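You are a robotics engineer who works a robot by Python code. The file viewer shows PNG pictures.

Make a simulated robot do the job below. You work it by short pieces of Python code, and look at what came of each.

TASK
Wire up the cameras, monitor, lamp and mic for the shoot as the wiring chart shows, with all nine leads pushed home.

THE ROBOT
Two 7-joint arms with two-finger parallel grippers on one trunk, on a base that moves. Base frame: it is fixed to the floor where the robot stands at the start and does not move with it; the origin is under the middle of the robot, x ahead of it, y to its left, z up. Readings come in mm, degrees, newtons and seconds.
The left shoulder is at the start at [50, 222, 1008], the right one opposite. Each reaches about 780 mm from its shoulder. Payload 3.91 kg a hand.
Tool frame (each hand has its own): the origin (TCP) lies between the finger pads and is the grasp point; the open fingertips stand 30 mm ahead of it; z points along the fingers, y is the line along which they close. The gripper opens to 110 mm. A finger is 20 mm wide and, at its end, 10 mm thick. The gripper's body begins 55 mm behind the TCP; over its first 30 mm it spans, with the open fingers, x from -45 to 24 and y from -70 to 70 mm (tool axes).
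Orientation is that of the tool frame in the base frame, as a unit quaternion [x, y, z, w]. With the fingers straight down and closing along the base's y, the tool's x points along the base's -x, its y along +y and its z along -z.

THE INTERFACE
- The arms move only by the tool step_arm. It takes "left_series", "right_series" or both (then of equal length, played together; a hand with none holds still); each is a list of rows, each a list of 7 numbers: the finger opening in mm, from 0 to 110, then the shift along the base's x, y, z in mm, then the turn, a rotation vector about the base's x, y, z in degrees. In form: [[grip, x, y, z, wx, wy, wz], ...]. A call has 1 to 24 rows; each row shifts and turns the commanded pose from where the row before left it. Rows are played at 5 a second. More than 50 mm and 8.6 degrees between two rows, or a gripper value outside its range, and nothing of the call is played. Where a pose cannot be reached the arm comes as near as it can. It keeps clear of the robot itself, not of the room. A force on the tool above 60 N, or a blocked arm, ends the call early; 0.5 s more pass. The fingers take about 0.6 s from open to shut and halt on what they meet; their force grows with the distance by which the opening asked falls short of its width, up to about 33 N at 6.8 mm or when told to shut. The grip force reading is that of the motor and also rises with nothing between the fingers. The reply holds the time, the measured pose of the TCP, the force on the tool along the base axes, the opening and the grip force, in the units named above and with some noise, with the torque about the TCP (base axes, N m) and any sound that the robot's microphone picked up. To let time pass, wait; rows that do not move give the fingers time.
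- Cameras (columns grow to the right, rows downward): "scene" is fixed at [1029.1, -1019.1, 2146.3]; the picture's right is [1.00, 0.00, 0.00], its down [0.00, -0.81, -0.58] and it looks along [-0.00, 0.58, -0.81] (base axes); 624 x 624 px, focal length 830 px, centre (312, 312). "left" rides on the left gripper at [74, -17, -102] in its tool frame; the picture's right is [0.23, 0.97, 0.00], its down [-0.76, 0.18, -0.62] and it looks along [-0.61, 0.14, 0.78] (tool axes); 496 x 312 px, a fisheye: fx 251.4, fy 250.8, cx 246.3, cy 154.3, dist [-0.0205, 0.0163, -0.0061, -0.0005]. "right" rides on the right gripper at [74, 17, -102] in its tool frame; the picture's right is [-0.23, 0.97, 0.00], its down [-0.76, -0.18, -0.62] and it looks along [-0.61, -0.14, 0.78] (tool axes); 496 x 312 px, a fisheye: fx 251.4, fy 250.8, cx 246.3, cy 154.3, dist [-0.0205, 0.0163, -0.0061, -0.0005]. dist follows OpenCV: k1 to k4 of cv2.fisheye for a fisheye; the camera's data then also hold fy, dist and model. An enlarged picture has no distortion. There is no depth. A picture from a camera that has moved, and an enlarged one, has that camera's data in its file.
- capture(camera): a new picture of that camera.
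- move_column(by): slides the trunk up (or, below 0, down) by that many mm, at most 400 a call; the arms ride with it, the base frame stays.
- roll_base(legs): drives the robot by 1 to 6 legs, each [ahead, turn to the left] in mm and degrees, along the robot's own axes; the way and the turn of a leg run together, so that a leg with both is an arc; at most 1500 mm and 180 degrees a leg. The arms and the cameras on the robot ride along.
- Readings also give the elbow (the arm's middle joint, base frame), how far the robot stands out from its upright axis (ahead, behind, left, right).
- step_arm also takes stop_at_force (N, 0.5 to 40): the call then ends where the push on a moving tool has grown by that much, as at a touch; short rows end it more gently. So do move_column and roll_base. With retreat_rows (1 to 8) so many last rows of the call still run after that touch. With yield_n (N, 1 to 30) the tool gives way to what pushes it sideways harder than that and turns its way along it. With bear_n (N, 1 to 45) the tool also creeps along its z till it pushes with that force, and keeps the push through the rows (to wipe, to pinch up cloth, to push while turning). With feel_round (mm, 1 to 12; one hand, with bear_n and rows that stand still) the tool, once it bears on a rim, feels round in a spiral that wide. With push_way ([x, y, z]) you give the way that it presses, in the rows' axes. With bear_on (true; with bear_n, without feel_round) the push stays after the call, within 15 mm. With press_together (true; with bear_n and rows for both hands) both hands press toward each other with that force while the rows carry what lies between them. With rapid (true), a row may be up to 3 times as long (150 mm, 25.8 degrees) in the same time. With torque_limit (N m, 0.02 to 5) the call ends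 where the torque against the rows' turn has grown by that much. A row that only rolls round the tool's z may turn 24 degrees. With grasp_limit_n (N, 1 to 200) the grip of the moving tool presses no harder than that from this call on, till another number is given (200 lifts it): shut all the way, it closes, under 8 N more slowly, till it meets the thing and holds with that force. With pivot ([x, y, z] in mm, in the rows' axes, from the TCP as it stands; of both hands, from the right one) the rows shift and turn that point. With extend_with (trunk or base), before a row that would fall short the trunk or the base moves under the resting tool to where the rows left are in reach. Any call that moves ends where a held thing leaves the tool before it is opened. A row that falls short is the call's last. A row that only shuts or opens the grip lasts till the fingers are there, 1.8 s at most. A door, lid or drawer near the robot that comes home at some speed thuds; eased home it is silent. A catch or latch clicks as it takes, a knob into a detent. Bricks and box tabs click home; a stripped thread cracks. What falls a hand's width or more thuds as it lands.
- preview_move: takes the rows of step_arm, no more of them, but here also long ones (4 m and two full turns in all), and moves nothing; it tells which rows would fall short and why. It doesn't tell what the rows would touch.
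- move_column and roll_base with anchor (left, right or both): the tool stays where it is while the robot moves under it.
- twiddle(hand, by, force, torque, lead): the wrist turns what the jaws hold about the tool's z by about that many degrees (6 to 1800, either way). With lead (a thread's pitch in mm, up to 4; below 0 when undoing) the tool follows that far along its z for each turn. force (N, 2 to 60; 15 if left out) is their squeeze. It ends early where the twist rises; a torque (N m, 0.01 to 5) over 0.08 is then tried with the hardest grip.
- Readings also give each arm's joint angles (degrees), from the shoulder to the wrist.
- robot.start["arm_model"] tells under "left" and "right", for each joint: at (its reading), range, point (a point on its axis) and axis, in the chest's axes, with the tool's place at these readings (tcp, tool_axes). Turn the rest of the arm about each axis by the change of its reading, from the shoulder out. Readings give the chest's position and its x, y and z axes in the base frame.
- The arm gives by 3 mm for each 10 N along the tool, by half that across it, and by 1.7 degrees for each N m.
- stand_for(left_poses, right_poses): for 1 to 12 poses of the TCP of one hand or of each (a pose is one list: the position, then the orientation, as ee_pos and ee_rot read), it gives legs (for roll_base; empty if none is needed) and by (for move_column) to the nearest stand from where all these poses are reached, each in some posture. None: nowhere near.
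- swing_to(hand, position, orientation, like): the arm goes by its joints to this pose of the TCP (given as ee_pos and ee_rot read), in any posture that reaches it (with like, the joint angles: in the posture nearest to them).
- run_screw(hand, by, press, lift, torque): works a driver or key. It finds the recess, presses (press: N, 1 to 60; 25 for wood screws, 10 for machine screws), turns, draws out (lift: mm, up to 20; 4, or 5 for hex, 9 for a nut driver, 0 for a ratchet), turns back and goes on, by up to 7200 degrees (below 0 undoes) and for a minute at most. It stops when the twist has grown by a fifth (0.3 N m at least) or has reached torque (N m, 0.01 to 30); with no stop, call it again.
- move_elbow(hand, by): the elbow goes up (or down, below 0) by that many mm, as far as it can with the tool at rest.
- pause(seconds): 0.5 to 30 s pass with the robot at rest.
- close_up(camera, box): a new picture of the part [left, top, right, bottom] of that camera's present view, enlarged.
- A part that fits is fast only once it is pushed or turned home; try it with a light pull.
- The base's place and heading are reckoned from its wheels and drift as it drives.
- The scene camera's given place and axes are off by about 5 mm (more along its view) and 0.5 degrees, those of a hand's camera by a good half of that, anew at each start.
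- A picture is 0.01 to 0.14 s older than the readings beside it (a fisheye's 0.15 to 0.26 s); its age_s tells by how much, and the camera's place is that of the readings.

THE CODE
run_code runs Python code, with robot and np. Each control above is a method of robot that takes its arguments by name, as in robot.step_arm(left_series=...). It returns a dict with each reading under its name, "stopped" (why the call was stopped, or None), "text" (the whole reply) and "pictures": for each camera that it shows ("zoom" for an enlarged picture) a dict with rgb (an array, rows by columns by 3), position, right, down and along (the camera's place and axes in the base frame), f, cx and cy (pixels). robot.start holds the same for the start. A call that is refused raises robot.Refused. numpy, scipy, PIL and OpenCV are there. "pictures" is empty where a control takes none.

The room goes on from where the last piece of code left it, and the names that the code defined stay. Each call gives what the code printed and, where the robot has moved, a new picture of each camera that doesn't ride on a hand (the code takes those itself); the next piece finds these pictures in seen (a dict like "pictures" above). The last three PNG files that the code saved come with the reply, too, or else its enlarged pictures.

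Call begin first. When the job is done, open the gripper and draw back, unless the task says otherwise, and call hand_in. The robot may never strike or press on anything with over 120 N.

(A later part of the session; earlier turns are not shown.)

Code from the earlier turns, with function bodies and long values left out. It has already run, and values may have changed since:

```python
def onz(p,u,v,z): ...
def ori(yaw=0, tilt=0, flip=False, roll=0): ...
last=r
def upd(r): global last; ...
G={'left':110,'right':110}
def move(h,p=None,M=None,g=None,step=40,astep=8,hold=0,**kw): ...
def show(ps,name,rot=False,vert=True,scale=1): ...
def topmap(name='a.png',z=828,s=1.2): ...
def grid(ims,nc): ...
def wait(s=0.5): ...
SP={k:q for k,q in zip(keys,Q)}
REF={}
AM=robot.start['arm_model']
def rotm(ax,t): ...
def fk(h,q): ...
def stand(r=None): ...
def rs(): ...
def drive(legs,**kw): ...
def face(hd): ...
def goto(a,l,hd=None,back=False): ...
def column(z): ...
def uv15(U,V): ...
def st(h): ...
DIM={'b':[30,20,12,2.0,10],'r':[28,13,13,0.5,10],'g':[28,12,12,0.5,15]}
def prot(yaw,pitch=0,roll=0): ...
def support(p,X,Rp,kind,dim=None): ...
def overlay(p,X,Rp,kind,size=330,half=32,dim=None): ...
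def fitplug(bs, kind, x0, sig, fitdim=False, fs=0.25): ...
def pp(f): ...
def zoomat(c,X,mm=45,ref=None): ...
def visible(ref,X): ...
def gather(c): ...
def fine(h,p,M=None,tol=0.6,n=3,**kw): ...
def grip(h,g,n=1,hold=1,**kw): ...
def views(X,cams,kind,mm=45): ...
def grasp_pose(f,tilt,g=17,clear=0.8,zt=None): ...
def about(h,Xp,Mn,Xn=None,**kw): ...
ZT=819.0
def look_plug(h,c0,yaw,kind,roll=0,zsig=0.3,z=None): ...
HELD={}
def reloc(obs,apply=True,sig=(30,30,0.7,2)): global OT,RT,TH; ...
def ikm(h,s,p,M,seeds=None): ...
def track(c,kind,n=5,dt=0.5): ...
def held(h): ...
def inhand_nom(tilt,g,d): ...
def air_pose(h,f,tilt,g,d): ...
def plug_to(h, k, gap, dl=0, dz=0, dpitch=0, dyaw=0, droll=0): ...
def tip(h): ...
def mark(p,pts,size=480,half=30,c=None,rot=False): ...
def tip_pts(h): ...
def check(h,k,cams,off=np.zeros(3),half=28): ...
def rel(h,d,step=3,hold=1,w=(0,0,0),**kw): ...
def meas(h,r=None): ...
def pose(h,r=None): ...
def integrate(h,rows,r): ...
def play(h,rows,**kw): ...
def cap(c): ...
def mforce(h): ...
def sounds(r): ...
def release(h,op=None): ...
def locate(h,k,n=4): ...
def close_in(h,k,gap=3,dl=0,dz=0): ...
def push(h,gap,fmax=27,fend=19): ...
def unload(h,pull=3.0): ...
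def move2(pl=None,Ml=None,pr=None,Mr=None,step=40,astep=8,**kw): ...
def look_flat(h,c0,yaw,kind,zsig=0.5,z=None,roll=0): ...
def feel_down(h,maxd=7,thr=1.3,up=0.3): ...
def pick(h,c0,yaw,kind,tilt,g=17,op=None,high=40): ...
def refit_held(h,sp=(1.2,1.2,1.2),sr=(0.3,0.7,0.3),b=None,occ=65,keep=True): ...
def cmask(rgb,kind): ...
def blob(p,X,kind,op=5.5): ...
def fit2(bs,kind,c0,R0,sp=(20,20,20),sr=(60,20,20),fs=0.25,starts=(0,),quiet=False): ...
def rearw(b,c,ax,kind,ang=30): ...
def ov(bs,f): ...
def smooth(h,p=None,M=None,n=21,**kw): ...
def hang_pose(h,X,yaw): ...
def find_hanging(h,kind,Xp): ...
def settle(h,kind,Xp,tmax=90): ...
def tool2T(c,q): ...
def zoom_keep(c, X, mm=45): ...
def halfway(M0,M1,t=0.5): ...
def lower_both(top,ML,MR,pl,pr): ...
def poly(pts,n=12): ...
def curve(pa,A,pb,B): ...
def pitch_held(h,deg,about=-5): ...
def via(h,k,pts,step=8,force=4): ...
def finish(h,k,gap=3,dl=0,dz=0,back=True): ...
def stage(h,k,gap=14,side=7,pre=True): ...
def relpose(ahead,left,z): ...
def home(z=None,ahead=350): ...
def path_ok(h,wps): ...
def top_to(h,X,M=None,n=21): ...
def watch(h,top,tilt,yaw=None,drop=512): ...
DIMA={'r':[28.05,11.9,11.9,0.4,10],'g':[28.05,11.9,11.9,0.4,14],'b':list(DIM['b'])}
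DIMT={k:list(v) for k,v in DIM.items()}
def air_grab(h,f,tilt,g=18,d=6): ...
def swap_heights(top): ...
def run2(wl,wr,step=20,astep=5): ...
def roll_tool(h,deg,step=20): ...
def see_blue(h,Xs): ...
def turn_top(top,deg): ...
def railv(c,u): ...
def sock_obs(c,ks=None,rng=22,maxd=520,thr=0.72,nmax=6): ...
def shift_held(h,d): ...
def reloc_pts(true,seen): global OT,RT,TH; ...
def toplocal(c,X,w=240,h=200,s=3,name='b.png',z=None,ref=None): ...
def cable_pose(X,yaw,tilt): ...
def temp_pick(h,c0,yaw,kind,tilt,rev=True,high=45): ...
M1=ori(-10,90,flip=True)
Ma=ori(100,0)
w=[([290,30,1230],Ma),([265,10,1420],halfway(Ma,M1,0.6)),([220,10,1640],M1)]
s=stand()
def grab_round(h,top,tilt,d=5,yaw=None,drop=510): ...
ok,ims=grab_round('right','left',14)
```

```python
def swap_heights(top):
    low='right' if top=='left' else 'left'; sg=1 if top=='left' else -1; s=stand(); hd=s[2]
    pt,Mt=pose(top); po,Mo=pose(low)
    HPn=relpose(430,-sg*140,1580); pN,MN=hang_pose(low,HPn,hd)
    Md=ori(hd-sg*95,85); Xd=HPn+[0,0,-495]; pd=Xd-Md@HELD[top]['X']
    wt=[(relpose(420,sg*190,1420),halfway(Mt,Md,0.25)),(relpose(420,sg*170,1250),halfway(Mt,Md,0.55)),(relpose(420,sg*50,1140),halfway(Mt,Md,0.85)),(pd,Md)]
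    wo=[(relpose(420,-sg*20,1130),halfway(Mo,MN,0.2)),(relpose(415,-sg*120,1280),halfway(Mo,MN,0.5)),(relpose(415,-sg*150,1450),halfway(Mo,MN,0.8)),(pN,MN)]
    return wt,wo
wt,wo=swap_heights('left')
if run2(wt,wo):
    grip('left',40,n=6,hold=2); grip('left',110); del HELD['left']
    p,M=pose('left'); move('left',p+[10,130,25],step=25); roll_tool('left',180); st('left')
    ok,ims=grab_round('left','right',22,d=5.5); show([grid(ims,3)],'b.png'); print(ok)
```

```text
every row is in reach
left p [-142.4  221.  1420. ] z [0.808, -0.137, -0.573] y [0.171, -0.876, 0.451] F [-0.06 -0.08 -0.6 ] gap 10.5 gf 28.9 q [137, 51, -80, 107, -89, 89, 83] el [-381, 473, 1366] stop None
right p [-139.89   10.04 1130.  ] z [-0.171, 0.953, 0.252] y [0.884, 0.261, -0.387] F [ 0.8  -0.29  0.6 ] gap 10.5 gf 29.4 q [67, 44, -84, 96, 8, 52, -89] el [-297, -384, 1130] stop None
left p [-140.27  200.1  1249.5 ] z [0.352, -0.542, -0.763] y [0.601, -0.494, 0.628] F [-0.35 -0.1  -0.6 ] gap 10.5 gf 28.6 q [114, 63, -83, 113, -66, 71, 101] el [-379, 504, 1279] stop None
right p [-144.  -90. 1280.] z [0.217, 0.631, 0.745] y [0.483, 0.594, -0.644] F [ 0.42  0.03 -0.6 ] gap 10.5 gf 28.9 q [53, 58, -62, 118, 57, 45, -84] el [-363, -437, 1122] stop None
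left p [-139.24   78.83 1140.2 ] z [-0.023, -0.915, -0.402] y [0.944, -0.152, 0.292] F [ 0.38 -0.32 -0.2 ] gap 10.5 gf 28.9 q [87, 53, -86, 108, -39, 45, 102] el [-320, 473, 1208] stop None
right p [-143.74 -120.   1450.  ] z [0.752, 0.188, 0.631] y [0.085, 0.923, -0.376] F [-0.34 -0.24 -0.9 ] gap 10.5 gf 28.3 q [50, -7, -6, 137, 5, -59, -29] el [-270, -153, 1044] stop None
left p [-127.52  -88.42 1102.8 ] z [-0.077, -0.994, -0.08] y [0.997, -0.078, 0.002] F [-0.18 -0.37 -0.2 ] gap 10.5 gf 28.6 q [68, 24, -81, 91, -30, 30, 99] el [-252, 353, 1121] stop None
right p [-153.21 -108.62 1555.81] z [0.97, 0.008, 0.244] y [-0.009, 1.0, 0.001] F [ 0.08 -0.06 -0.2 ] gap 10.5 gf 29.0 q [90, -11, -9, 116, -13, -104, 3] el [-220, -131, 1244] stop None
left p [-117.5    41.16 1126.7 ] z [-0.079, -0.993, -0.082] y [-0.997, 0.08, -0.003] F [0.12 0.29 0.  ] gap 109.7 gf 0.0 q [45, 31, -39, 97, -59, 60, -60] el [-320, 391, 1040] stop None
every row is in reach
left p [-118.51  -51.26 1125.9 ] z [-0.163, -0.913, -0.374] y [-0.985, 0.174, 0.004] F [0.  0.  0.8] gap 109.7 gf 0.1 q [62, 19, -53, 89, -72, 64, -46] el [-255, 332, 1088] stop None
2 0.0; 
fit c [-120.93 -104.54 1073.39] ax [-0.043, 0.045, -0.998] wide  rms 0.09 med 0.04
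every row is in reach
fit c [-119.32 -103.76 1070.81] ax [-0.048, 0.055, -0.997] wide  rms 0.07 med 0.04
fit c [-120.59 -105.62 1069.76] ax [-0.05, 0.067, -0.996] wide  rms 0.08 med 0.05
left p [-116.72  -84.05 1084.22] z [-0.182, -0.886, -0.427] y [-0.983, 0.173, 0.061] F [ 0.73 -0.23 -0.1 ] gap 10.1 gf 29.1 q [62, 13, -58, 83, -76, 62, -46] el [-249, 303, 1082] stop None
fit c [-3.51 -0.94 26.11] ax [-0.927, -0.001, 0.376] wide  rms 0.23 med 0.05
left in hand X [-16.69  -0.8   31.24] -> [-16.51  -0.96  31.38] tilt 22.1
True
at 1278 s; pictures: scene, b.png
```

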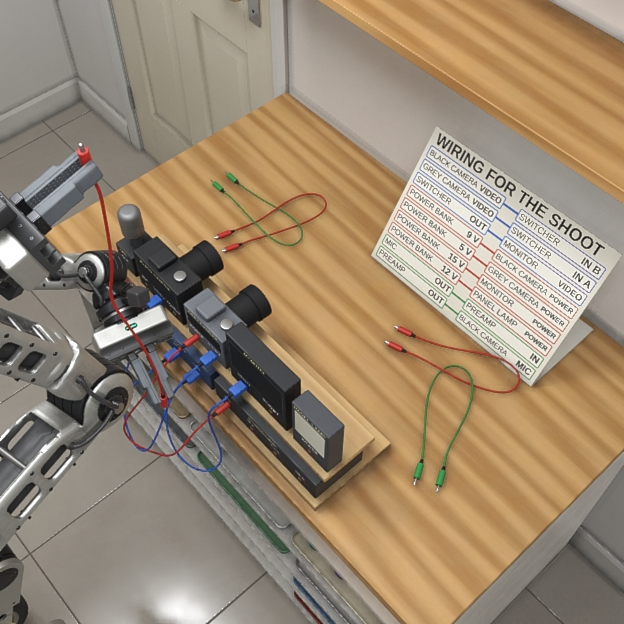

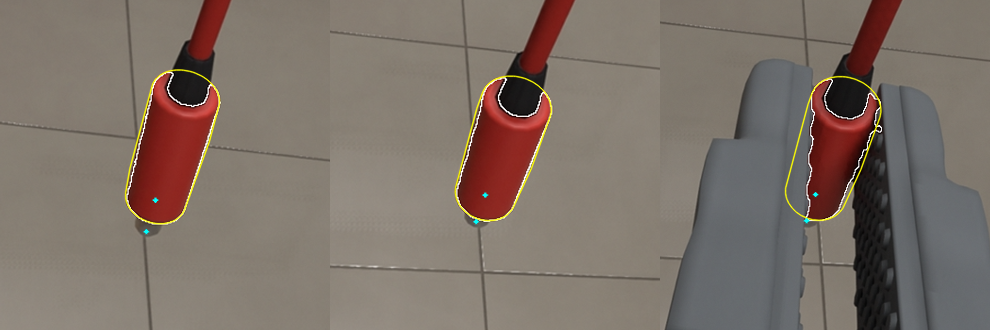

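```python
move('left',pose('left')[0]+[0,70,50],step=15)
r=upd(robot.move_elbow(hand='right',by=160)); st('right'); st('left'); print(r['text'][-300:])
```

```text
right p [-153.21 -108.62 1555.81] z [0.97, 0.008, 0.244] y [-0.009, 1.0, 0.001] F [-0.02  0.28 -0.1 ] gap 10.5 gf 28.7 q [144, 42, -83, 114, 45, -80, 74] el [-374, -379, 1406] stop None
left p [-115.19  -12.96 1134.91] z [-0.181, -0.884, -0.431] y [-0.983, 0.173, 0.058] F [-0.52 -0.61 -0.3 ] gap 10.6 gf 29.2 q [64, 23, -52, 91, -70, 69, -43] el [-255, 356, 1104] stop None
3.6]
right_elbow: [850.8, -781.1, 1406.4]
trunk travel left (down, up): [-458.0, 25.0]
robot x, y, heading: [450.6, -596.5, 41.0]
stands out: [533.0, 293.0, 398.0, 468.0]
chest position: [445.9, -594.6, 1214.3]
chest axes: [[0.7542, 0.6566, -0.0002], [-0.6566, 0.7542, 0.0001], [0.0002, 0.0001, 1.0]]
at 1282 s; pictures: scene
```

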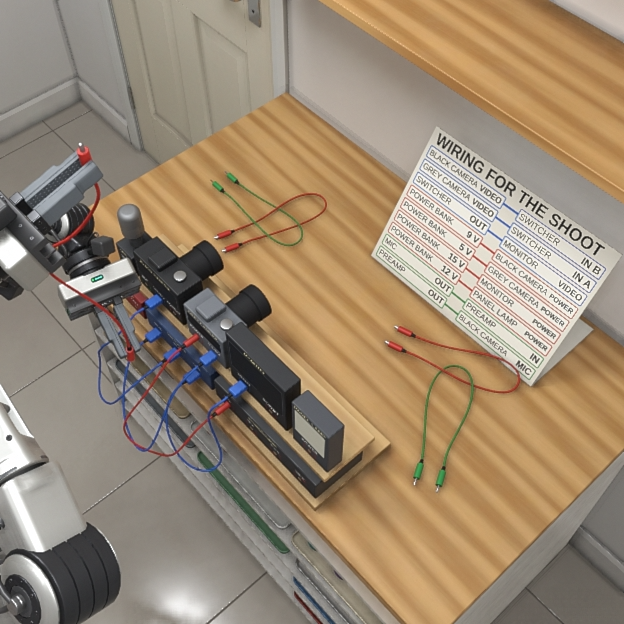

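```python
lower_both('right',ori(0,22),ori(0,14),[-180,120,1110],[-180,-130,1100])
drive([[30,0]]); column(1140)
move2([-125,100,1020],ori(-30,22),[-135,-160,985],ori(0,14),step=20,astep=5); wait(1)
ob=sock_obs('right',['9V','12V','15V','pIN','pOUT'],rng=25,maxd=520); reloc(ob); print(rs())
L=cap('left'); Rr=cap('right'); show([L,Rr],'a.png',rot=True,scale=2)
```

```text
left p [-180.  120. 1110.] z [0.375, -0.0, -0.927] y [-0.0, 1.0, 0.0] F [ 1.4   0.25 -1.  ] gap 10.6 gf 29.8 q [95, 34, -79, 126, -100, 99, -91] el [-259, 402, 1244] stop None
right p [-180. -130. 1100.] z [0.242, -0.0, -0.97] y [0.0, 1.0, 0.0] F [-0.22  0.05 -0.4 ] gap 10.5 gf 29.2 q [113, 49, -100, 127, 93, -84, 77] el [-312, -407, 1293] stop None
drive None [-529.44   26.72    0.67] [410.0, 293.0, 437.0, 498.0]
column None 1139.7 [-381.0, 101.0]
[('9V', 0.82, [1.1, 1.6]), ('15V', 0.97, [1.8, 1.9])]
reloc [0.97 0.99 0.42 0.14] maxres 0.09
[-530.2    27.06    0.52]
at 1296 s; pictures: scene, a.png
```

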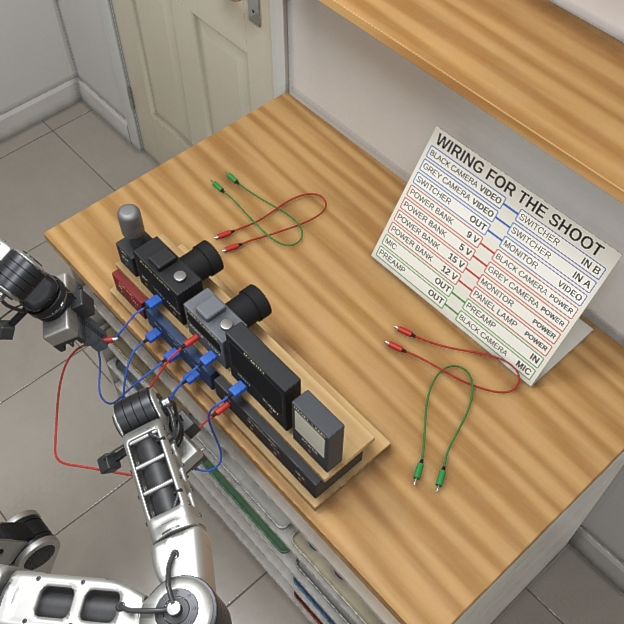

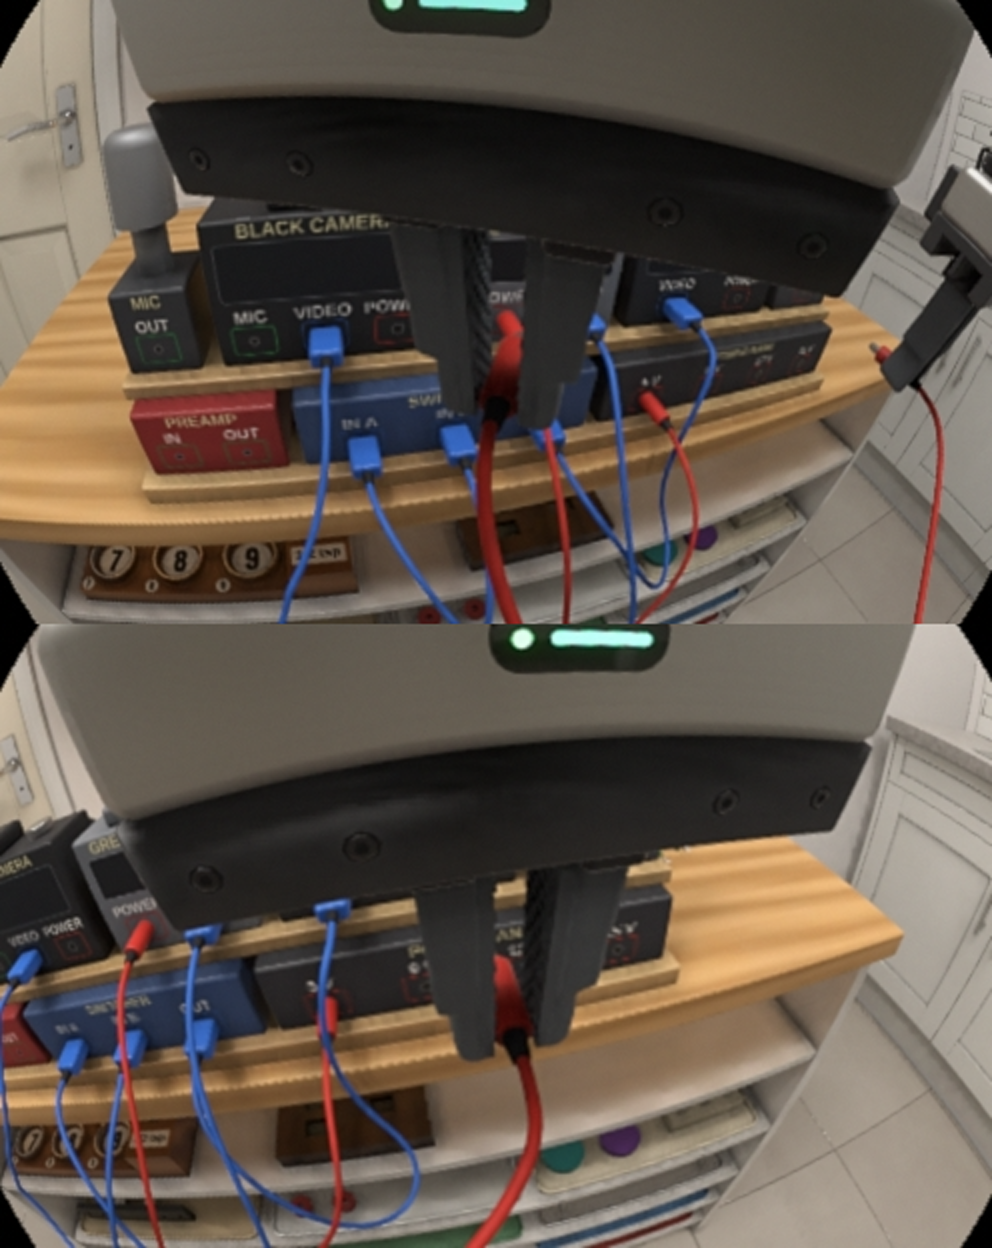

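```python
p,M=plug_to('right','9V',50,dl=0,dz=40); move('right',p,M,step=15)
Sx=stage('right','9V',pre=False); move('left',[-115,70,1000],ori(-40,22),step=20); wait(0.6)
ims=check('right','9V',['right','left'],off=Sx-SP['9V'],half=30); show([grid(ims,2)],'b.png')
```

```text
right p [ -41.9  -128.64  880.48] z [0.244, -0.0, -0.97] y [0.001, 1.0, 0.0] F [ 0.34 -0.68 -0.5 ] gap 10.5 gf 29.4 q [92, 39, -108, 101, 75, -67, 67] el [-236, -364, 1146] stop None
[('12V', 0.98, [-1.8, 0.0]), ('15V', 0.98, [-2.9, -0.1])]
reloc [-1.4  -0.79  1.26 -0.09] maxres 0.07
tip - socket [-15.73   6.65  -0.74]
at 1302 s; pictures: scene, b.png
```

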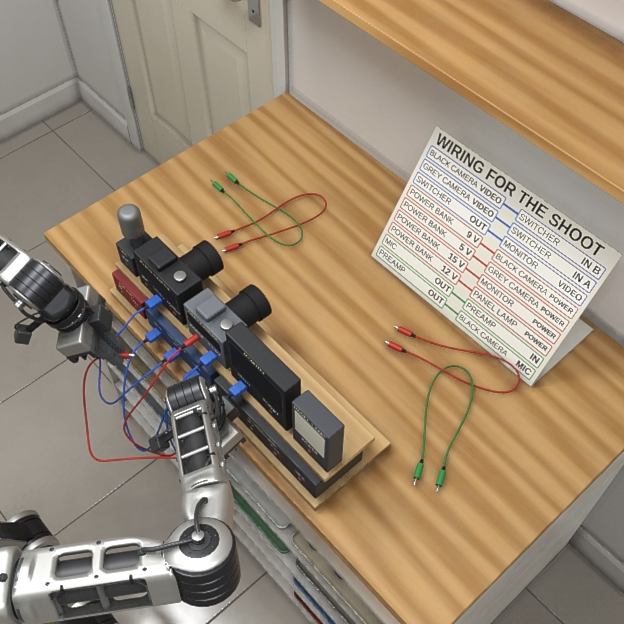

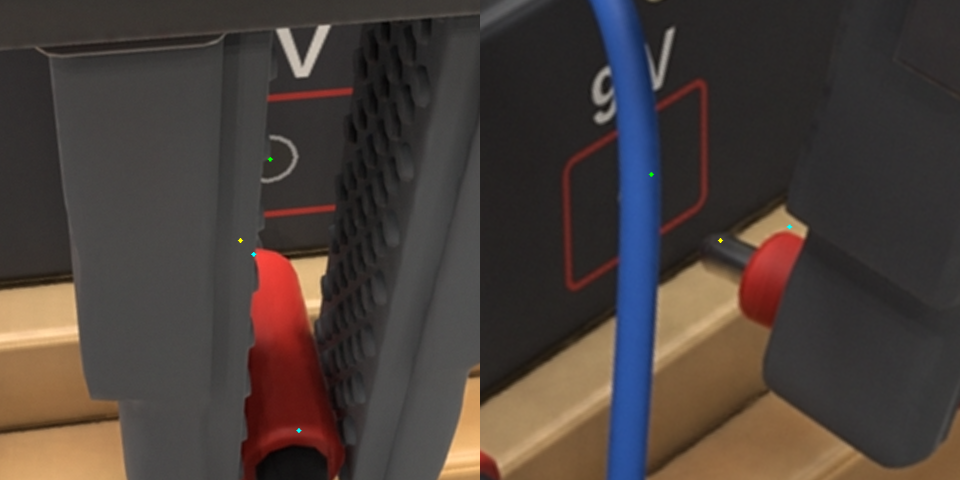

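```python
shift_held('right',[0,0,0.5])
res=finish('right','9V')
if res=='home':
    rel('right',[-15,-5,55],step=15,hold=0); move('right',[-100,-90,1030],ori(45,28),g=110,step=25); st('right')
    move('left',[-100,110,1020],ori(0,22),step=20)
    Sx=stage('left','bPOW')
    ims=check('left','bPOW',['left','right','scene'],off=Sx-SP['bPOW'],half=30); show([grid(ims,3)],'b.png'); show([REF['left'],REF['right']],'a.png',rot=True,scale=1.5)
```

```text
home -1.5:0,0,-0 -0.2:-1,-1,-0 0.8:-2,-3,0 2.1:-3,-2,1 3.0:-5,-2,1 4.1:-6,-3,1 5.1:-8,-2,1 6.4:-9,-2,2 8.1:-8,-2,2 9.8:-8,-2,1*heard: snap 10.5:-9,-3,2 11.1:-11,-2,3 11.7:-13,-2,3 12.1:-16,-2,4 12.3:-20,-3,4 lat [-1.13  0.57]
unload [ 2.78  1.56 -0.77] after 5
released [ 0.16 -0.27 -0.4 ] []
right p [-100.  -90. 1030.] z [0.332, 0.332, -0.883] y [-0.707, 0.707, -0.0] F [ 0.75 -0.51  0.  ] gap 109.6 gf 0.0 q [103, 52, -94, 120, 88, -66, 26] el [-281, -417, 1185] stop None
left p [-19.86 100.49 945.9 ] z [0.376, 0.0, -0.927] y [-0.001, 1.0, -0.0] F [-0.65  0.16  0.2 ] gap 10.6 gf 30.0 q [85, 26, -87, 96, -115, 84, -109] el [-207, 360, 1120] stop None
[('bPOW', 0.94, [-1.0, -0.8]), ('bMIC', 0.85, [-1.5, -0.5]), ('pOUT', 0.84, [-1.6, 0.1]), ('micOUT', 0.85, [-2.0, -0.4]), ('pIN', 0.85, [-2.2, 0.2])]
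reloc [ 0.22 -0.79 -1.   -0.18] maxres 0.11
target seen [-0.   -0.02 -0.13]
tip - socket [-14.98  -8.63   0.66]
at 1332 s; pictures: scene, b.png, a.png
```

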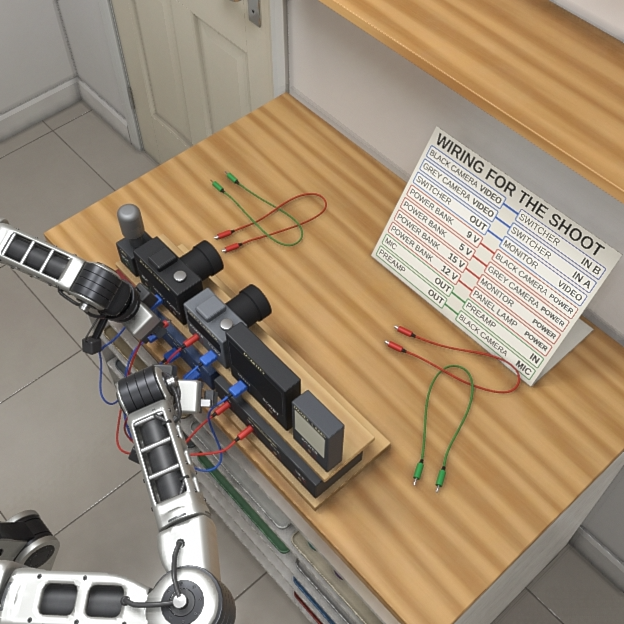

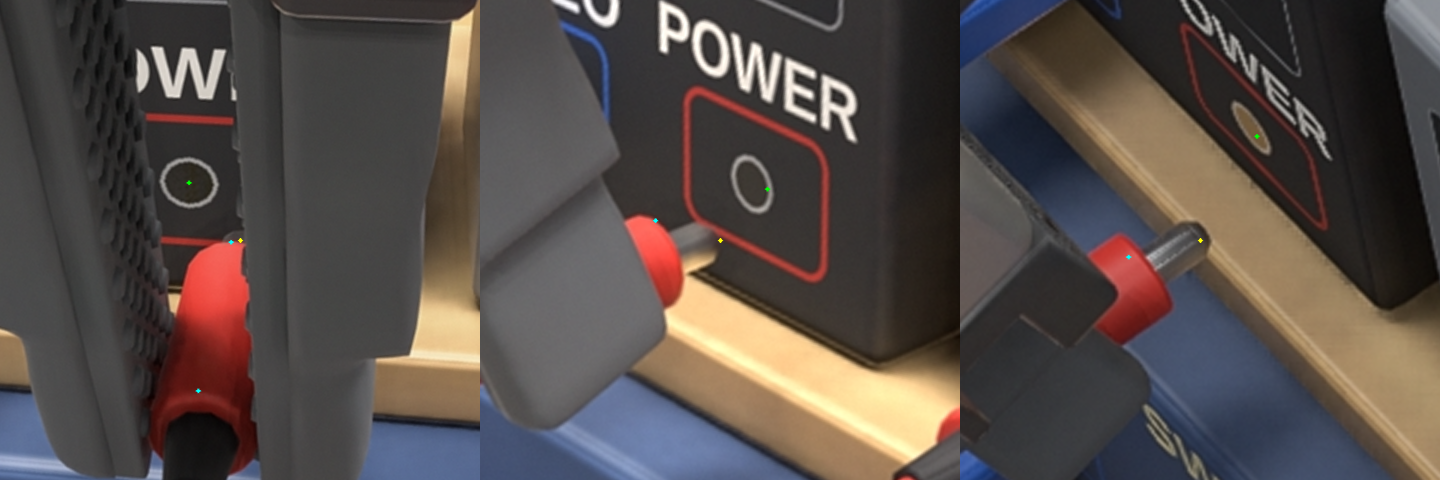

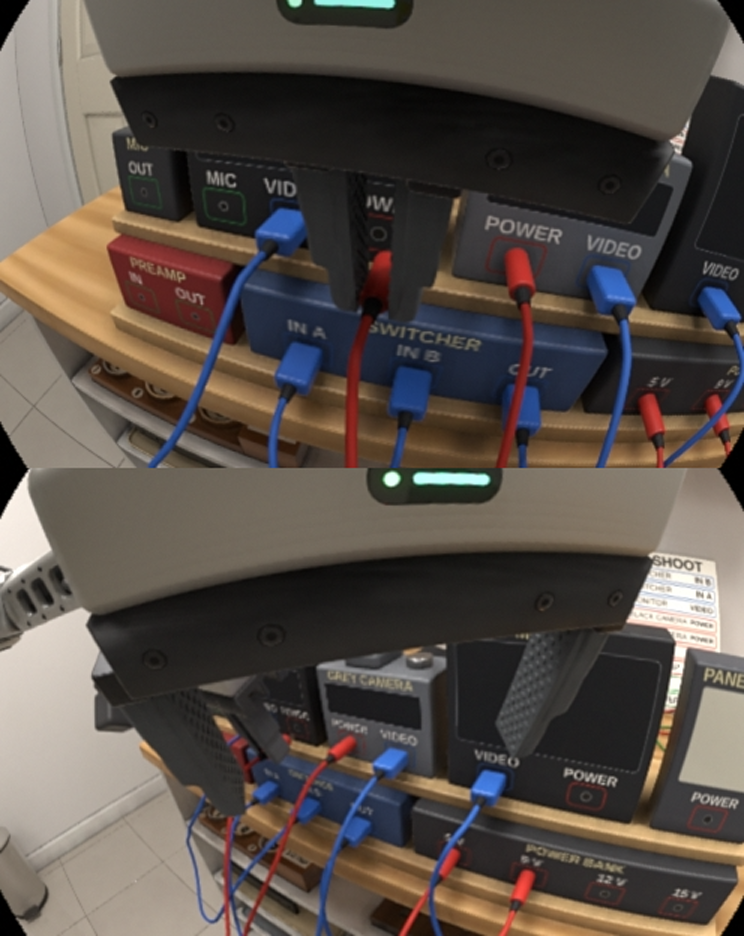

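```python
import inspect
import types
fs={k:v for k,v in list(globals().items()) if isinstance(v,types.FunctionType)}
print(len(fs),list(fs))
tot=0
SRC={}
for k,v in fs.items():
    try:
        SRC[k]=inspect.getsource(v); tot+=len(SRC[k])
    except Exception as e: pass
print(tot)
s=''.join(SRC.values())
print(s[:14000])
```

```text
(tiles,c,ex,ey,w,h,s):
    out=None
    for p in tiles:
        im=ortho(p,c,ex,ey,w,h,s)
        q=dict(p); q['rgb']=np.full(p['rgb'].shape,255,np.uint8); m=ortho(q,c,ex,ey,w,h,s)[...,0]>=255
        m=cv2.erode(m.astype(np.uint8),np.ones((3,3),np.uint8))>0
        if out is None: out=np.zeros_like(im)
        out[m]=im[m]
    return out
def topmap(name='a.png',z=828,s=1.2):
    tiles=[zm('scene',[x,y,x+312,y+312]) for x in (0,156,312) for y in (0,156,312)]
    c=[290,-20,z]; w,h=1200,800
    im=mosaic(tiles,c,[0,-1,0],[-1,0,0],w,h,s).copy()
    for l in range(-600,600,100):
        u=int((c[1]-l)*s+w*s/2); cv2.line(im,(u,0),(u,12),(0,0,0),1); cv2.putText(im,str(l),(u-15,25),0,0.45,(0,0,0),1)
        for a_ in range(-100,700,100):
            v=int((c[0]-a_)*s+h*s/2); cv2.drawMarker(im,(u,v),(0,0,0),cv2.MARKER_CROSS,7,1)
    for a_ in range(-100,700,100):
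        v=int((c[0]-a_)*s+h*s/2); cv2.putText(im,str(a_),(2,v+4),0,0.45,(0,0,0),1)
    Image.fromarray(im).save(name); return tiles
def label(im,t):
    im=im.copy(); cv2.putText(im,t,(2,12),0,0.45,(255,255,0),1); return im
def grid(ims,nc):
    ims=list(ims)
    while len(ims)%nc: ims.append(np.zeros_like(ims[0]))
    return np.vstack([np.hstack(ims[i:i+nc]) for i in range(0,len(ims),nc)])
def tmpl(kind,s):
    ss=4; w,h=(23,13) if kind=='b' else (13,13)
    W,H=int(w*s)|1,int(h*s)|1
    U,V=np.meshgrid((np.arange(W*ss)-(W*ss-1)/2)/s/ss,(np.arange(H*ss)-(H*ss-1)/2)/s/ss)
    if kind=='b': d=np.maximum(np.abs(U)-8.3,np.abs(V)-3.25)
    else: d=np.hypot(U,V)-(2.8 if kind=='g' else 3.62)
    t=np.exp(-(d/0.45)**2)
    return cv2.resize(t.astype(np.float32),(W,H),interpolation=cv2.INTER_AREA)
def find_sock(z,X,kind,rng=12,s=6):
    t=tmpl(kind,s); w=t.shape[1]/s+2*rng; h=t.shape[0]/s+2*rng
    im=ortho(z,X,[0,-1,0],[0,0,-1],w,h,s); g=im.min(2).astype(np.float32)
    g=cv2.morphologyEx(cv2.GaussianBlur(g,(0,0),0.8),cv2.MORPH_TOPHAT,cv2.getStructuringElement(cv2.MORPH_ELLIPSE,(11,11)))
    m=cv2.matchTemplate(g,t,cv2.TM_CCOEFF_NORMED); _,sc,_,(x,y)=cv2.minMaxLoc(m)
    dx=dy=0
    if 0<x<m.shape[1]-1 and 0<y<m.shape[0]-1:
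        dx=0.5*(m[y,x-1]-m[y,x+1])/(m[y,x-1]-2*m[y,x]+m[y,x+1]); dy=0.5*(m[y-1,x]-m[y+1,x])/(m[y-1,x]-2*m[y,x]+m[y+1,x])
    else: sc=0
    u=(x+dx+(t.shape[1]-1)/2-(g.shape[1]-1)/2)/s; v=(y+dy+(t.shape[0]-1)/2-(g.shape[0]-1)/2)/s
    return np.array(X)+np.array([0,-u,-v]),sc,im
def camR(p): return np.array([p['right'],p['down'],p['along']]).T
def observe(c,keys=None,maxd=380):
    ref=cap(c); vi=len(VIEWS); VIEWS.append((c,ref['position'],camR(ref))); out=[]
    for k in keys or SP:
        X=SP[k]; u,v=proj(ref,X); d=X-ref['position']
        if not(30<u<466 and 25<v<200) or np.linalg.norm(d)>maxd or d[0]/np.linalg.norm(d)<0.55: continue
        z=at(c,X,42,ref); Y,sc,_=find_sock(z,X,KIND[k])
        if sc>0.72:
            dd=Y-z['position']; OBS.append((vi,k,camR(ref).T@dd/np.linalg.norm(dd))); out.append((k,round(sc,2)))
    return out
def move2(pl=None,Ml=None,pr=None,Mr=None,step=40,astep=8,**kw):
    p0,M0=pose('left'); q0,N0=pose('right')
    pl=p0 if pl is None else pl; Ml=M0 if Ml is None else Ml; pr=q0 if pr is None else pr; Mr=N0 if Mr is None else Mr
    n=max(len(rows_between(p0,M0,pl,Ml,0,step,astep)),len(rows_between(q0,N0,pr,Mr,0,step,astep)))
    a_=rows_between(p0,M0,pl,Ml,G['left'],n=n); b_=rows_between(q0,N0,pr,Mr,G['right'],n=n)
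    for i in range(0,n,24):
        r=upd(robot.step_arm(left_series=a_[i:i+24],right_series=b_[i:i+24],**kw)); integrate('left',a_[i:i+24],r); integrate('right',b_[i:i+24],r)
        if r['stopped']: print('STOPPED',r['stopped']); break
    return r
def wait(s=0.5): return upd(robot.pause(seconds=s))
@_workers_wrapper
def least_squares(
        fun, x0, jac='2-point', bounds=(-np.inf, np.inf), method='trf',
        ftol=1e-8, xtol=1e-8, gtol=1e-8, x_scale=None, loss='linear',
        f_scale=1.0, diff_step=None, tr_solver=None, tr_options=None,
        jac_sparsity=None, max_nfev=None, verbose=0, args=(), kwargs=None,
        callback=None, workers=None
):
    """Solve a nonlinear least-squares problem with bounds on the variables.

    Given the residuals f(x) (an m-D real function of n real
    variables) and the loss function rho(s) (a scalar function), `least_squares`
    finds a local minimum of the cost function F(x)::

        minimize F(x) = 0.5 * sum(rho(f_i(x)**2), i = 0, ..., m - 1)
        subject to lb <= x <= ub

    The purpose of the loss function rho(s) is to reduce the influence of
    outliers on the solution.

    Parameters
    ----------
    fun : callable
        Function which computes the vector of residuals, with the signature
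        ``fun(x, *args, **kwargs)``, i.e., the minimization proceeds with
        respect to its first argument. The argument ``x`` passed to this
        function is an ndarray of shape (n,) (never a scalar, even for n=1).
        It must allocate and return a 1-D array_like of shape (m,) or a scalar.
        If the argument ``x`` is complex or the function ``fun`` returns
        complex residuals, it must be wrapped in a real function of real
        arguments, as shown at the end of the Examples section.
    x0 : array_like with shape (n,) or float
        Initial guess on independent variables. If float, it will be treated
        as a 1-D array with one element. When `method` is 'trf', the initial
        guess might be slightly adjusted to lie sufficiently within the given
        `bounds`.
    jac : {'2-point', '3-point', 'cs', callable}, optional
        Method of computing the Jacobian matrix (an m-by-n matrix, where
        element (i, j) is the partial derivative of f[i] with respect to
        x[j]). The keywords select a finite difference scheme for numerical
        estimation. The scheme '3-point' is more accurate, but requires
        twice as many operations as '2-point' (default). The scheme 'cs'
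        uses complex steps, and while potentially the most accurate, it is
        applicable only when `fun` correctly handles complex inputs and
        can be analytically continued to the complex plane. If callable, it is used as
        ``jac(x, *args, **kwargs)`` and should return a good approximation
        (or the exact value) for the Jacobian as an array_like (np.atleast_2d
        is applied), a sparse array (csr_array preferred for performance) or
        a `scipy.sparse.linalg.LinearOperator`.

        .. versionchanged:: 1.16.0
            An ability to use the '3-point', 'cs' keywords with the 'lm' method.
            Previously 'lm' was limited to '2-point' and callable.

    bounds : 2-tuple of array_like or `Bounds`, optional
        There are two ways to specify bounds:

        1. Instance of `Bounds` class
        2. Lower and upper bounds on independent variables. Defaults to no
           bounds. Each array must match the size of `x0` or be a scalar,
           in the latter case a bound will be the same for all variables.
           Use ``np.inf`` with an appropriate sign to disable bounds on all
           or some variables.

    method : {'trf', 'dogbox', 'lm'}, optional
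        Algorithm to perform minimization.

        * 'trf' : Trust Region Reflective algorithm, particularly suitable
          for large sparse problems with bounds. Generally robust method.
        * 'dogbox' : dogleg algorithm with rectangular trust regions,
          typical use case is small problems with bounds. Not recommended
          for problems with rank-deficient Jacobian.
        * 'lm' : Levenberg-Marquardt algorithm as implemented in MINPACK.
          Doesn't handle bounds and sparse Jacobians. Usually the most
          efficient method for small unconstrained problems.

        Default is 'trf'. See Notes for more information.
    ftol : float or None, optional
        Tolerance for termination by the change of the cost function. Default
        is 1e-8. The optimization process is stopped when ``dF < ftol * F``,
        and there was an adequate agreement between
at 1332 s; pictures: none, as the robot has not moved
```

```python
shift_held('left',[1.3,0,-0.3]); res=finish('left','bPOW'); print(res); st('left')
if res=='home':
    rel('left',[-25,0,45],step=15,hold=0); wait(0.6)
ims=[]
for c in('left','right'):
    ref=cap(c); ims.append(zoomat(c,SP['bPOW']+[-15,0,0],70,ref))
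show(ims,'a.png',rot=True,vert=False)
```

```text
home -1.3:1,0,-0 0.0:0,-0,-0 1.2:-1,1,1 2.5:-2,0,-0 3.2:-4,-0,1 4.5:-5,0,1 5.2:-8,1,1 6.4:-9,1,1 7.9:-9,1,2 9.7:-8,0,2*heard: snap 10.8:-8,1,2 11.5:-10,1,3 11.9:-13,2,1 12.1:-16,2,3 12.4:-19,2,4 lat [0.05 0.43]
unload [ 2.37 -1.84 -0.49] after 4
released [0.08 0.86 0.2 ] []
home
left p [ -7.25 106.45 962.47] z [0.375, 0.001, -0.927] y [0.001, 1.0, 0.002] F [0.08 0.86 0.2 ] gap 20.6 gf 0.1 q [87, 26, -86, 94, -113, 84, -112] el [-209, 363, 1126] stop None
at 1354 s; pictures: scene, a.png
```

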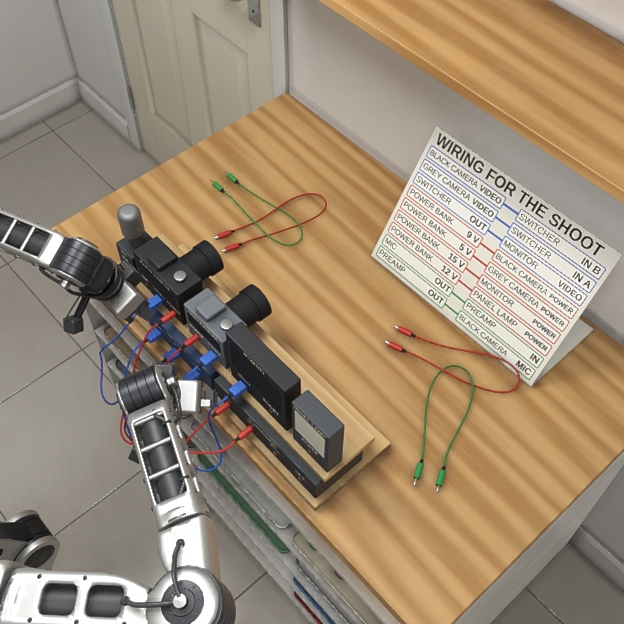

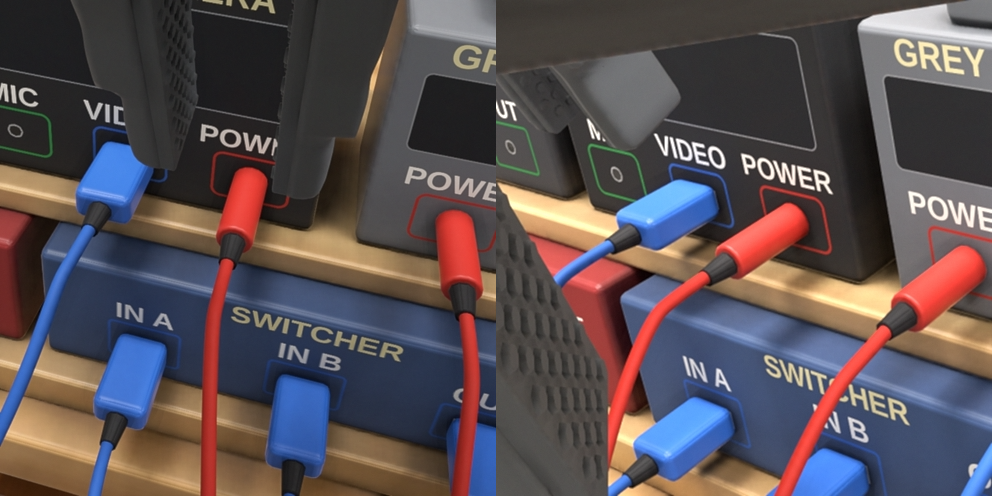

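```python
home(1130,ahead=360); st('left'); st('right')
topmap('a.png')
print(AM['left']['range'])
for nm,c,yaw,kind in(('greenL near',[335,385,825],90,'g'),('redB',[255,265,825],170,'r')):
  for s_ in([65,838,-60],[-70,780,-50],[-200,660,-40],[-300,550,-30],[-290,480,-10],[200,830,-80]):
    o=[]
    for h in('left','right'):
      for ch in(1140,1210):
        for tilt in(14,22):
            p,M=grasp_pose(dict(c=np.array(c,float),yaw=yaw,kind=kind),tilt)
            m,q=ikm(h,s_+[ch],p,M); o.append(f"{h[0]}{ch}/{tilt}:{m:.0f}"+(f"{np.round(q).astype(int).tolist()}" if m>2.5 and ch==1210 and tilt==14 else ''))
    print(nm,s_,' '.join(o))
```

```text
left p [-173.09  199.11 1130.  ] z [0.174, 0.001, -0.985] y [-0.007, 1.0, -0.0] F [ 0.24  0.59 -0.7 ] gap 20.6 gf 0.0 q [113, 48, -79, 119, -72, 104, -106] el [-291, 460, 1227] stop None
right p [-170.82 -140.88 1130.  ] z [0.174, 0.001, -0.985] y [-0.007, 1.0, 0.0] F [ 0.22 -0.05 -0.4 ] gap 109.6 gf 0.0 q [123, 49, -91, 119, 111, -97, 71] el [-306, -402, 1252] stop None
[[-66.0, 170.0], [-23.0, 147.0], [-147.0, 147.0], [2.0, 144.0], [-164.0, 164.0], [-115.0, 115.0], [-172.0, 172.0]]
greenL near [65, 838, -60] l1140/14:-1 l1140/22:-17 l1210/14:-12 l1210/22:-26 r1140/14:19 r1140/22:-3 r1210/14:-1 r1210/22:-15
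greenL near [-70, 780, -50] l1140/14:-7 l1140/22:-25 l1210/14:-19 l1210/22:-35 r1140/14:-18 r1140/22:-28 r1210/14:-23 r1210/22:-35
greenL near [-200, 660, -40] l1140/14:-5 l1140/22:-22 l1210/14:-17 l1210/22:-32 r1140/14:-66 r1140/22:-49 r1210/14:-41 r1210/22:-54
greenL near [-300, 550, -30] l1140/14:-27 l1140/22:-39 l1210/14:-37 l1210/22:-44 r1140/14:-58 r1140/22:-80 r1210/14:-66 r1210/22:-83
greenL near [-290, 480, -10] l1140/14:-33 l1140/22:-40 l1210/14:-47 l1210/22:-55 r1140/14:-29 r1140/22:-27 r1210/14:-36 r1210/22:-38
greenL near [200, 830, -80] l1140/14:32 l1140/22:27 l1210/14:31[79, 8, -109, 60, -80, 78, 40] l1210/22:25 r1140/14:18 r1140/22:12 r1210/14:14[71, -9, -94, 39, -89, 82, 58] r1210/22:-2
redB [65, 838, -60] l1140/14:-57 l1140/22:-45 l1210/14:-61 l1210/22:-49 r1140/14:-10 r1140/22:-26 r1210/14:-21 r1210/22:-36
redB [-70, 780, -50] l1140/14:-40 l1140/22:-55 l1210/14:-51 l1210/22:-66 r1140/14:-28 r1140/22:-44 r1210/14:-35 r1210/22:-51
redB [-200, 660, -40] l1140/14:-36 l1140/22:-50 l1210/14:-46 l1210/22:-59 r1140/14:-38 r1140/22:-56 r1210/14:-48 r1210/22:-62
redB [-300, 550, -30] l1140/14:-46 l1140/22:-62 l1210/14:-55 l1210/22:-67 r1140/14:-58 r1140/22:-75 r1210/14:-74 r1210/22:-80
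redB [-290, 480, -10] l1140/14:-41 l1140/22:-53 l1210/14:-47 l1210/22:-62 r1140/14:-7 r1140/22:-26 r1210/14:-18 r1210/22:-37
redB [200, 830, -80] l1140/14:10 l1140/22:11 l1210/14:-9 l1210/22:-12 r1140/14:-2 r1140/22:-15 r1210/14:-13 r1210/22:-25
at 1356 s; pictures: scene, a.png
```

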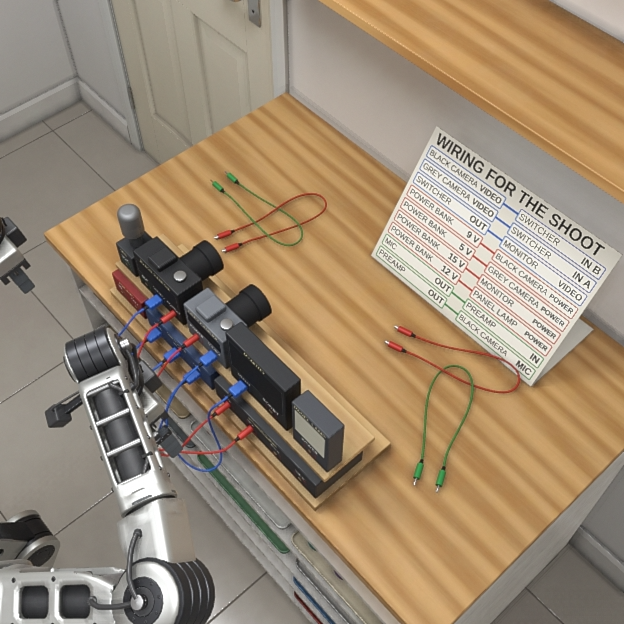

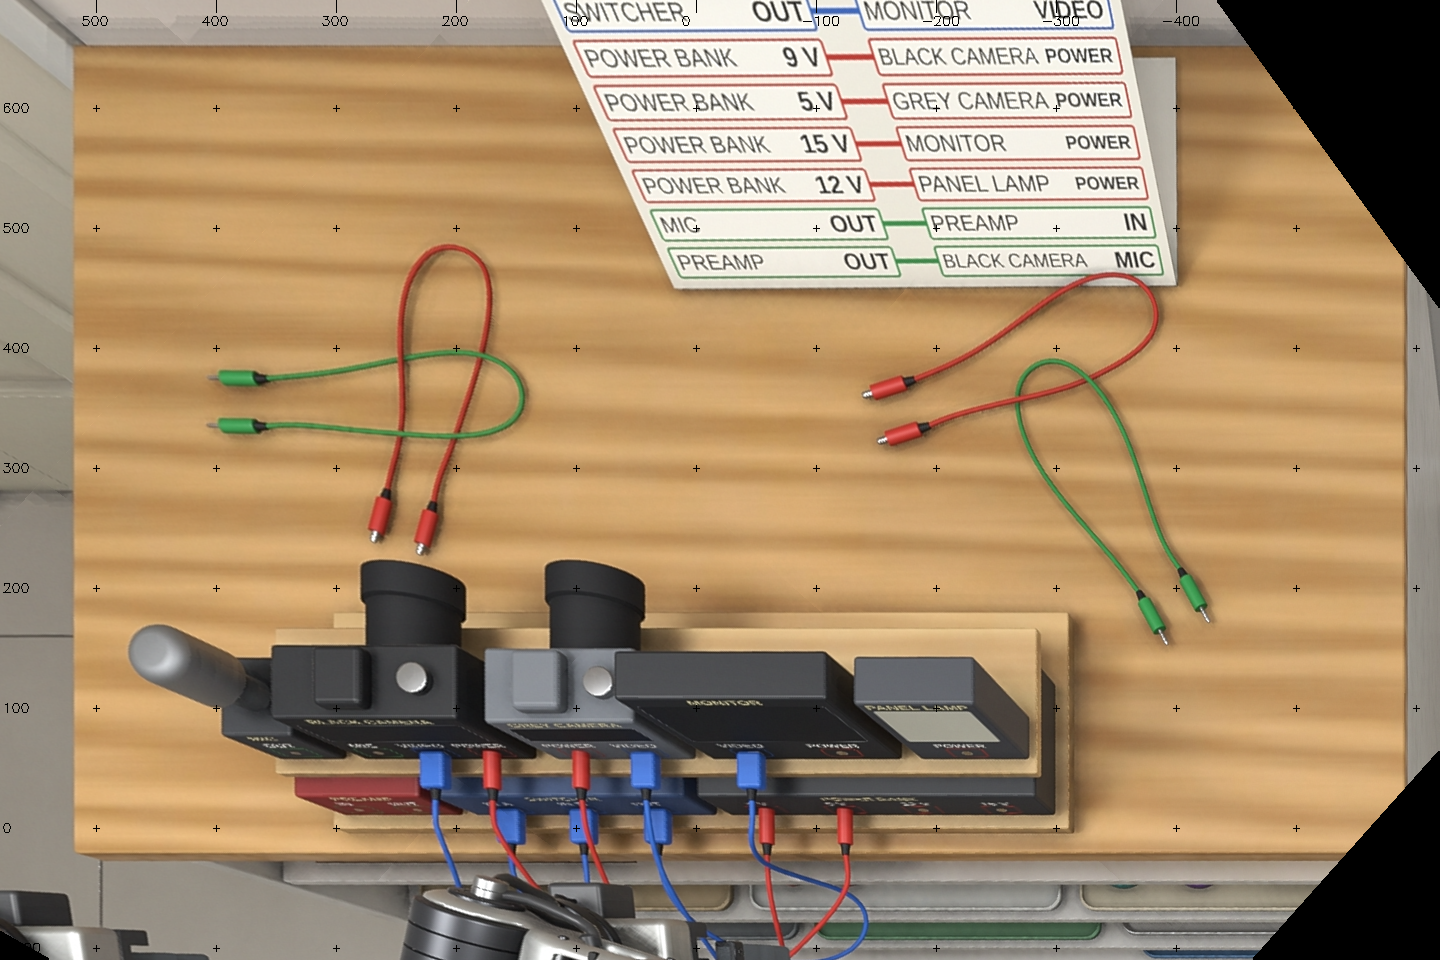

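```python
def elb(h,s_,q): return rotm([0,0,1],np.radians(s_[2]))@fk(h,q)[2][3]+[s_[0],s_[1],s_[3]]
SEED={'left':[[90,25,-86,90,-100,84,q7] for q7 in(-120,0,120)],'right':[[90,25,-86,90,85,-75,q7] for q7 in(-120,0,120)]}
for nm,c,yaw,kind in(('greenL near',[335,385,825],90,'g'),('redB',[257,263,825],172,'r')):
  for s_ in([110,820,-70],[150,800,-80],[170,790,-90],[200,830,-80]):
    for h in('left','right'):
      for ch in(1100,1170):
        p,M=grasp_pose(dict(c=np.array(c,float),yaw=yaw,kind=kind),14)
        m,q=ikm(h,s_+[ch],p,M,seeds=SEED[h]); 
        if m>0: print(nm,s_,h,ch,round(m),np.round(q).astype(int).tolist(),np.round(elb(h,s_+[ch],q)))
print(last['stands out'],stand(),rs())
```

```text
greenL near [110, 820, -70] left 1100 27 [92, 9, -108, 62, -72, 88, 30] [ 463.  579. 1104.]
greenL near [110, 820, -70] left 1170 28 [79, 8, -99, 56, -86, 87, 28] [ 454.  582. 1110.]
greenL near [110, 820, -70] right 1100 16 [83, -7, -90, 43, 98, -90, -110] [  71.  443. 1062.]
greenL near [110, 820, -70] right 1170 12 [75, -11, -92, 34, 94, -84, -116] [  85.  461. 1096.]
greenL near [150, 800, -80] left 1100 30 [93, 24, -107, 83, -75, 85, 46] [ 528.  532. 1108.]
greenL near [150, 800, -80] left 1170 30 [79, 23, -99, 78, -87, 85, 45] [ 522.  535. 1113.]
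greenL near [150, 800, -80] right 1100 10 [82, -13, -91, 47, 97, -90, -111] [  73.  448. 1062.]
greenL near [150, 800, -80] right 1170 7 [75, -16, -94, 38, 94, -85, -116] [  86.  463. 1095.]
greenL near [170, 790, -90] left 1100 26 [85, 39, -96, 97, -83, 89, 57] [ 565.  498. 1079.]
greenL near [170, 790, -90] left 1170 30 [75, 37, -95, 92, -91, 85, 55] [ 557.  500. 1105.]
greenL near [200, 830, -80] left 1100 30 [92, 12, -107, 70, -72, 85, 45] [ 523.  537. 1106.]
greenL near [200, 830, -80] left 1170 30 [79, 11, -99, 65, -85, 85, 43] [ 516.  541. 1111.]
greenL near [200, 830, -80] right 1100 19 [83, -4, -91, 53, 98, -91, -114] [  79.  460. 1063.]
greenL near [200, 830, -80] right 1170 17 [76, -6, -94, 46, 94, -85, -118] [  91.  471. 1096.]
redB [150, 800, -80] left 1100 32 [80, 9, -84, 53, -88, 82, 115] [ 455.  506. 1050.]
redB [150, 800, -80] left 1170 29 [74, 6, -85, 46, -91, 76, 110] [ 439.  510. 1087.]
redB [170, 790, -90] left 1100 35 [78, 26, -83, 73, -89, 80, 127] [ 506.  469. 1047.]
redB [170, 790, -90] left 1170 42 [72, 24, -86, 67, -92, 73, 123] [ 495.  473. 1085.]
redB [200, 830, -80] left 1100 14 [81, -9, -83, 26, -88, 82, 105] [ 415.  524. 1059.]
redB [200, 830, -80] right 1100 5 [84, -18, -97, 11, 85, -93, 137] [ 147.  491. 1068.]
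[396.0, 293.0, 494.0, 493.0] [-532.25   26.97    0.38 1141.  ] [-530.27   26.98    0.52]
at 1356 s; pictures: none, as the robot has not moved
```

```python
sc=cap('scene'); print('room corner',onz(sc,78,90,0))
drive([[-60,0]]); column(1180); home(1160,ahead=350)
goto(-570,750); goto(30,1100,-72); drive([[200,0]])
wait(0.6); a=cap('left'); b=cap('right'); show([a,b],'a.png',rot=True,vert=False,scale=1.5)
```

```text
room corner [ 684.83 1834.17    0.  ]
drive None [-592.84   25.51    0.42] [396.0, 293.0, 493.0, 492.0]
column None 1176.6 [-421.0, 61.0]
drive None [-560.02  748.75   87.52] [384.0, 293.0, 498.0, 495.0]
drive None [  31.14 1102.77  -71.58] [384.0, 293.0, 498.0, 495.0]
drive None [ 97.1  917.   -71.48] [385.0, 293.0, 498.0, 495.0]
at 1380 s; pictures: scene, a.png
```

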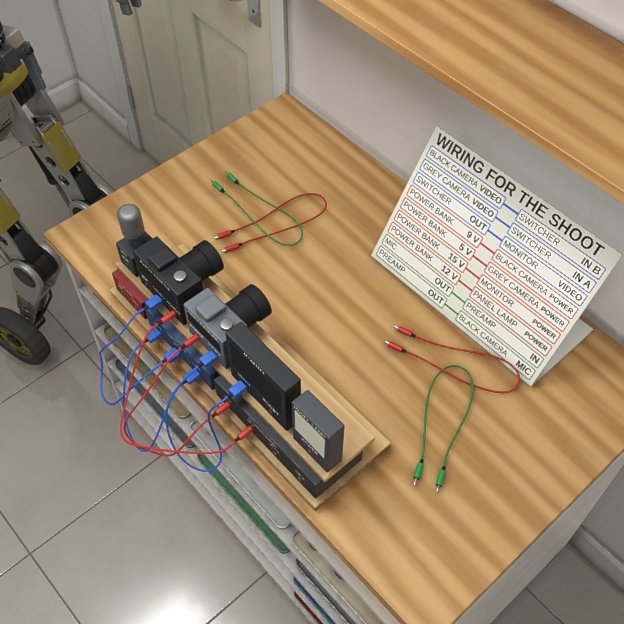

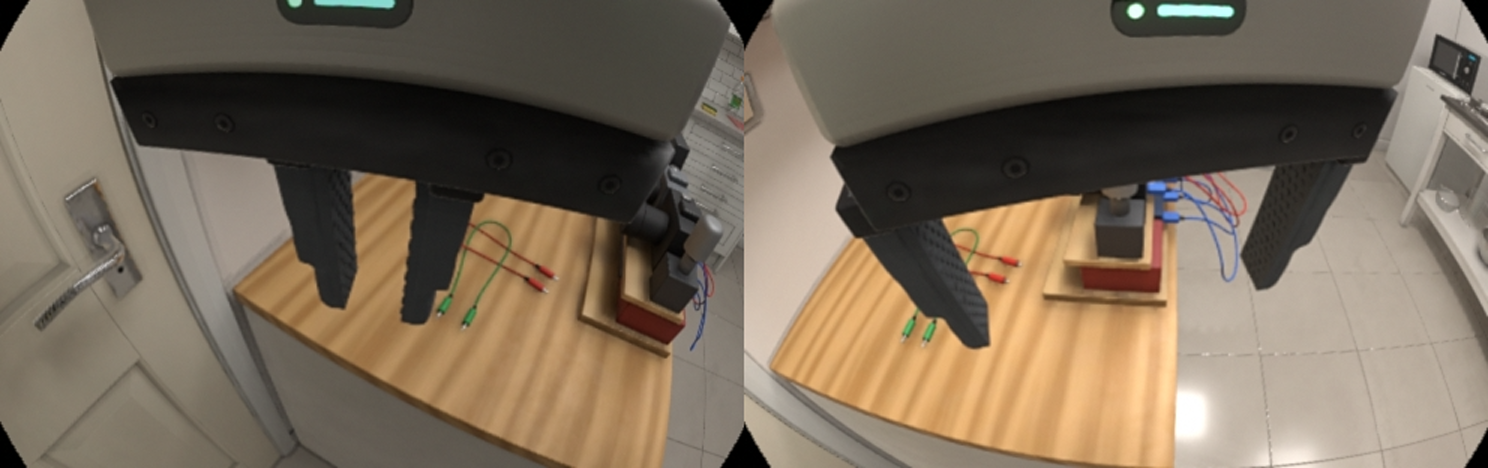

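```python
def plug_xy(c,X,kind,ref,mm=60,op=5):
    X=np.array([X[0],X[1],ZT+6.]); z=zoomat(c,X,mm,ref); b_=blob(z,X,kind,op=op); return onz(z,*b_['cen'],ZT+6)
sc=cap('scene')
PL=[((335,383),'g'),((375,383),'g'),((259,263),'r'),((249,225),'r')]
true=[plug_xy('scene',X,k,sc) for X,k in PL]; print(np.round(true,1))
for c in('left','right'):
    ref=cap(c)
    print(c,[np.round(plug_xy(c,X,k,ref)-t,1).tolist() for (X,k),t in zip(PL,true)])
toplocal('left',[250,350],w=560,h=620,s=1.5,name='b.png')
```

```text
[[336.5 383.5 825. ]
 [376.4 383.  825. ]
 [262.  264.5 825. ]
 [251.6 226.  825. ]]
left [[16.7, -8.2, 0.0], [16.6, -8.1, 0.0], [15.6, -6.1, 0.0], [15.6, -6.2, 0.0]]
right [[16.4, -7.8, 0.0], [16.4, -7.9, 0.0], [16.0, -5.7, 0.0], [16.2, -6.0, 0.0]]
at 1380 s; pictures: b.png
```

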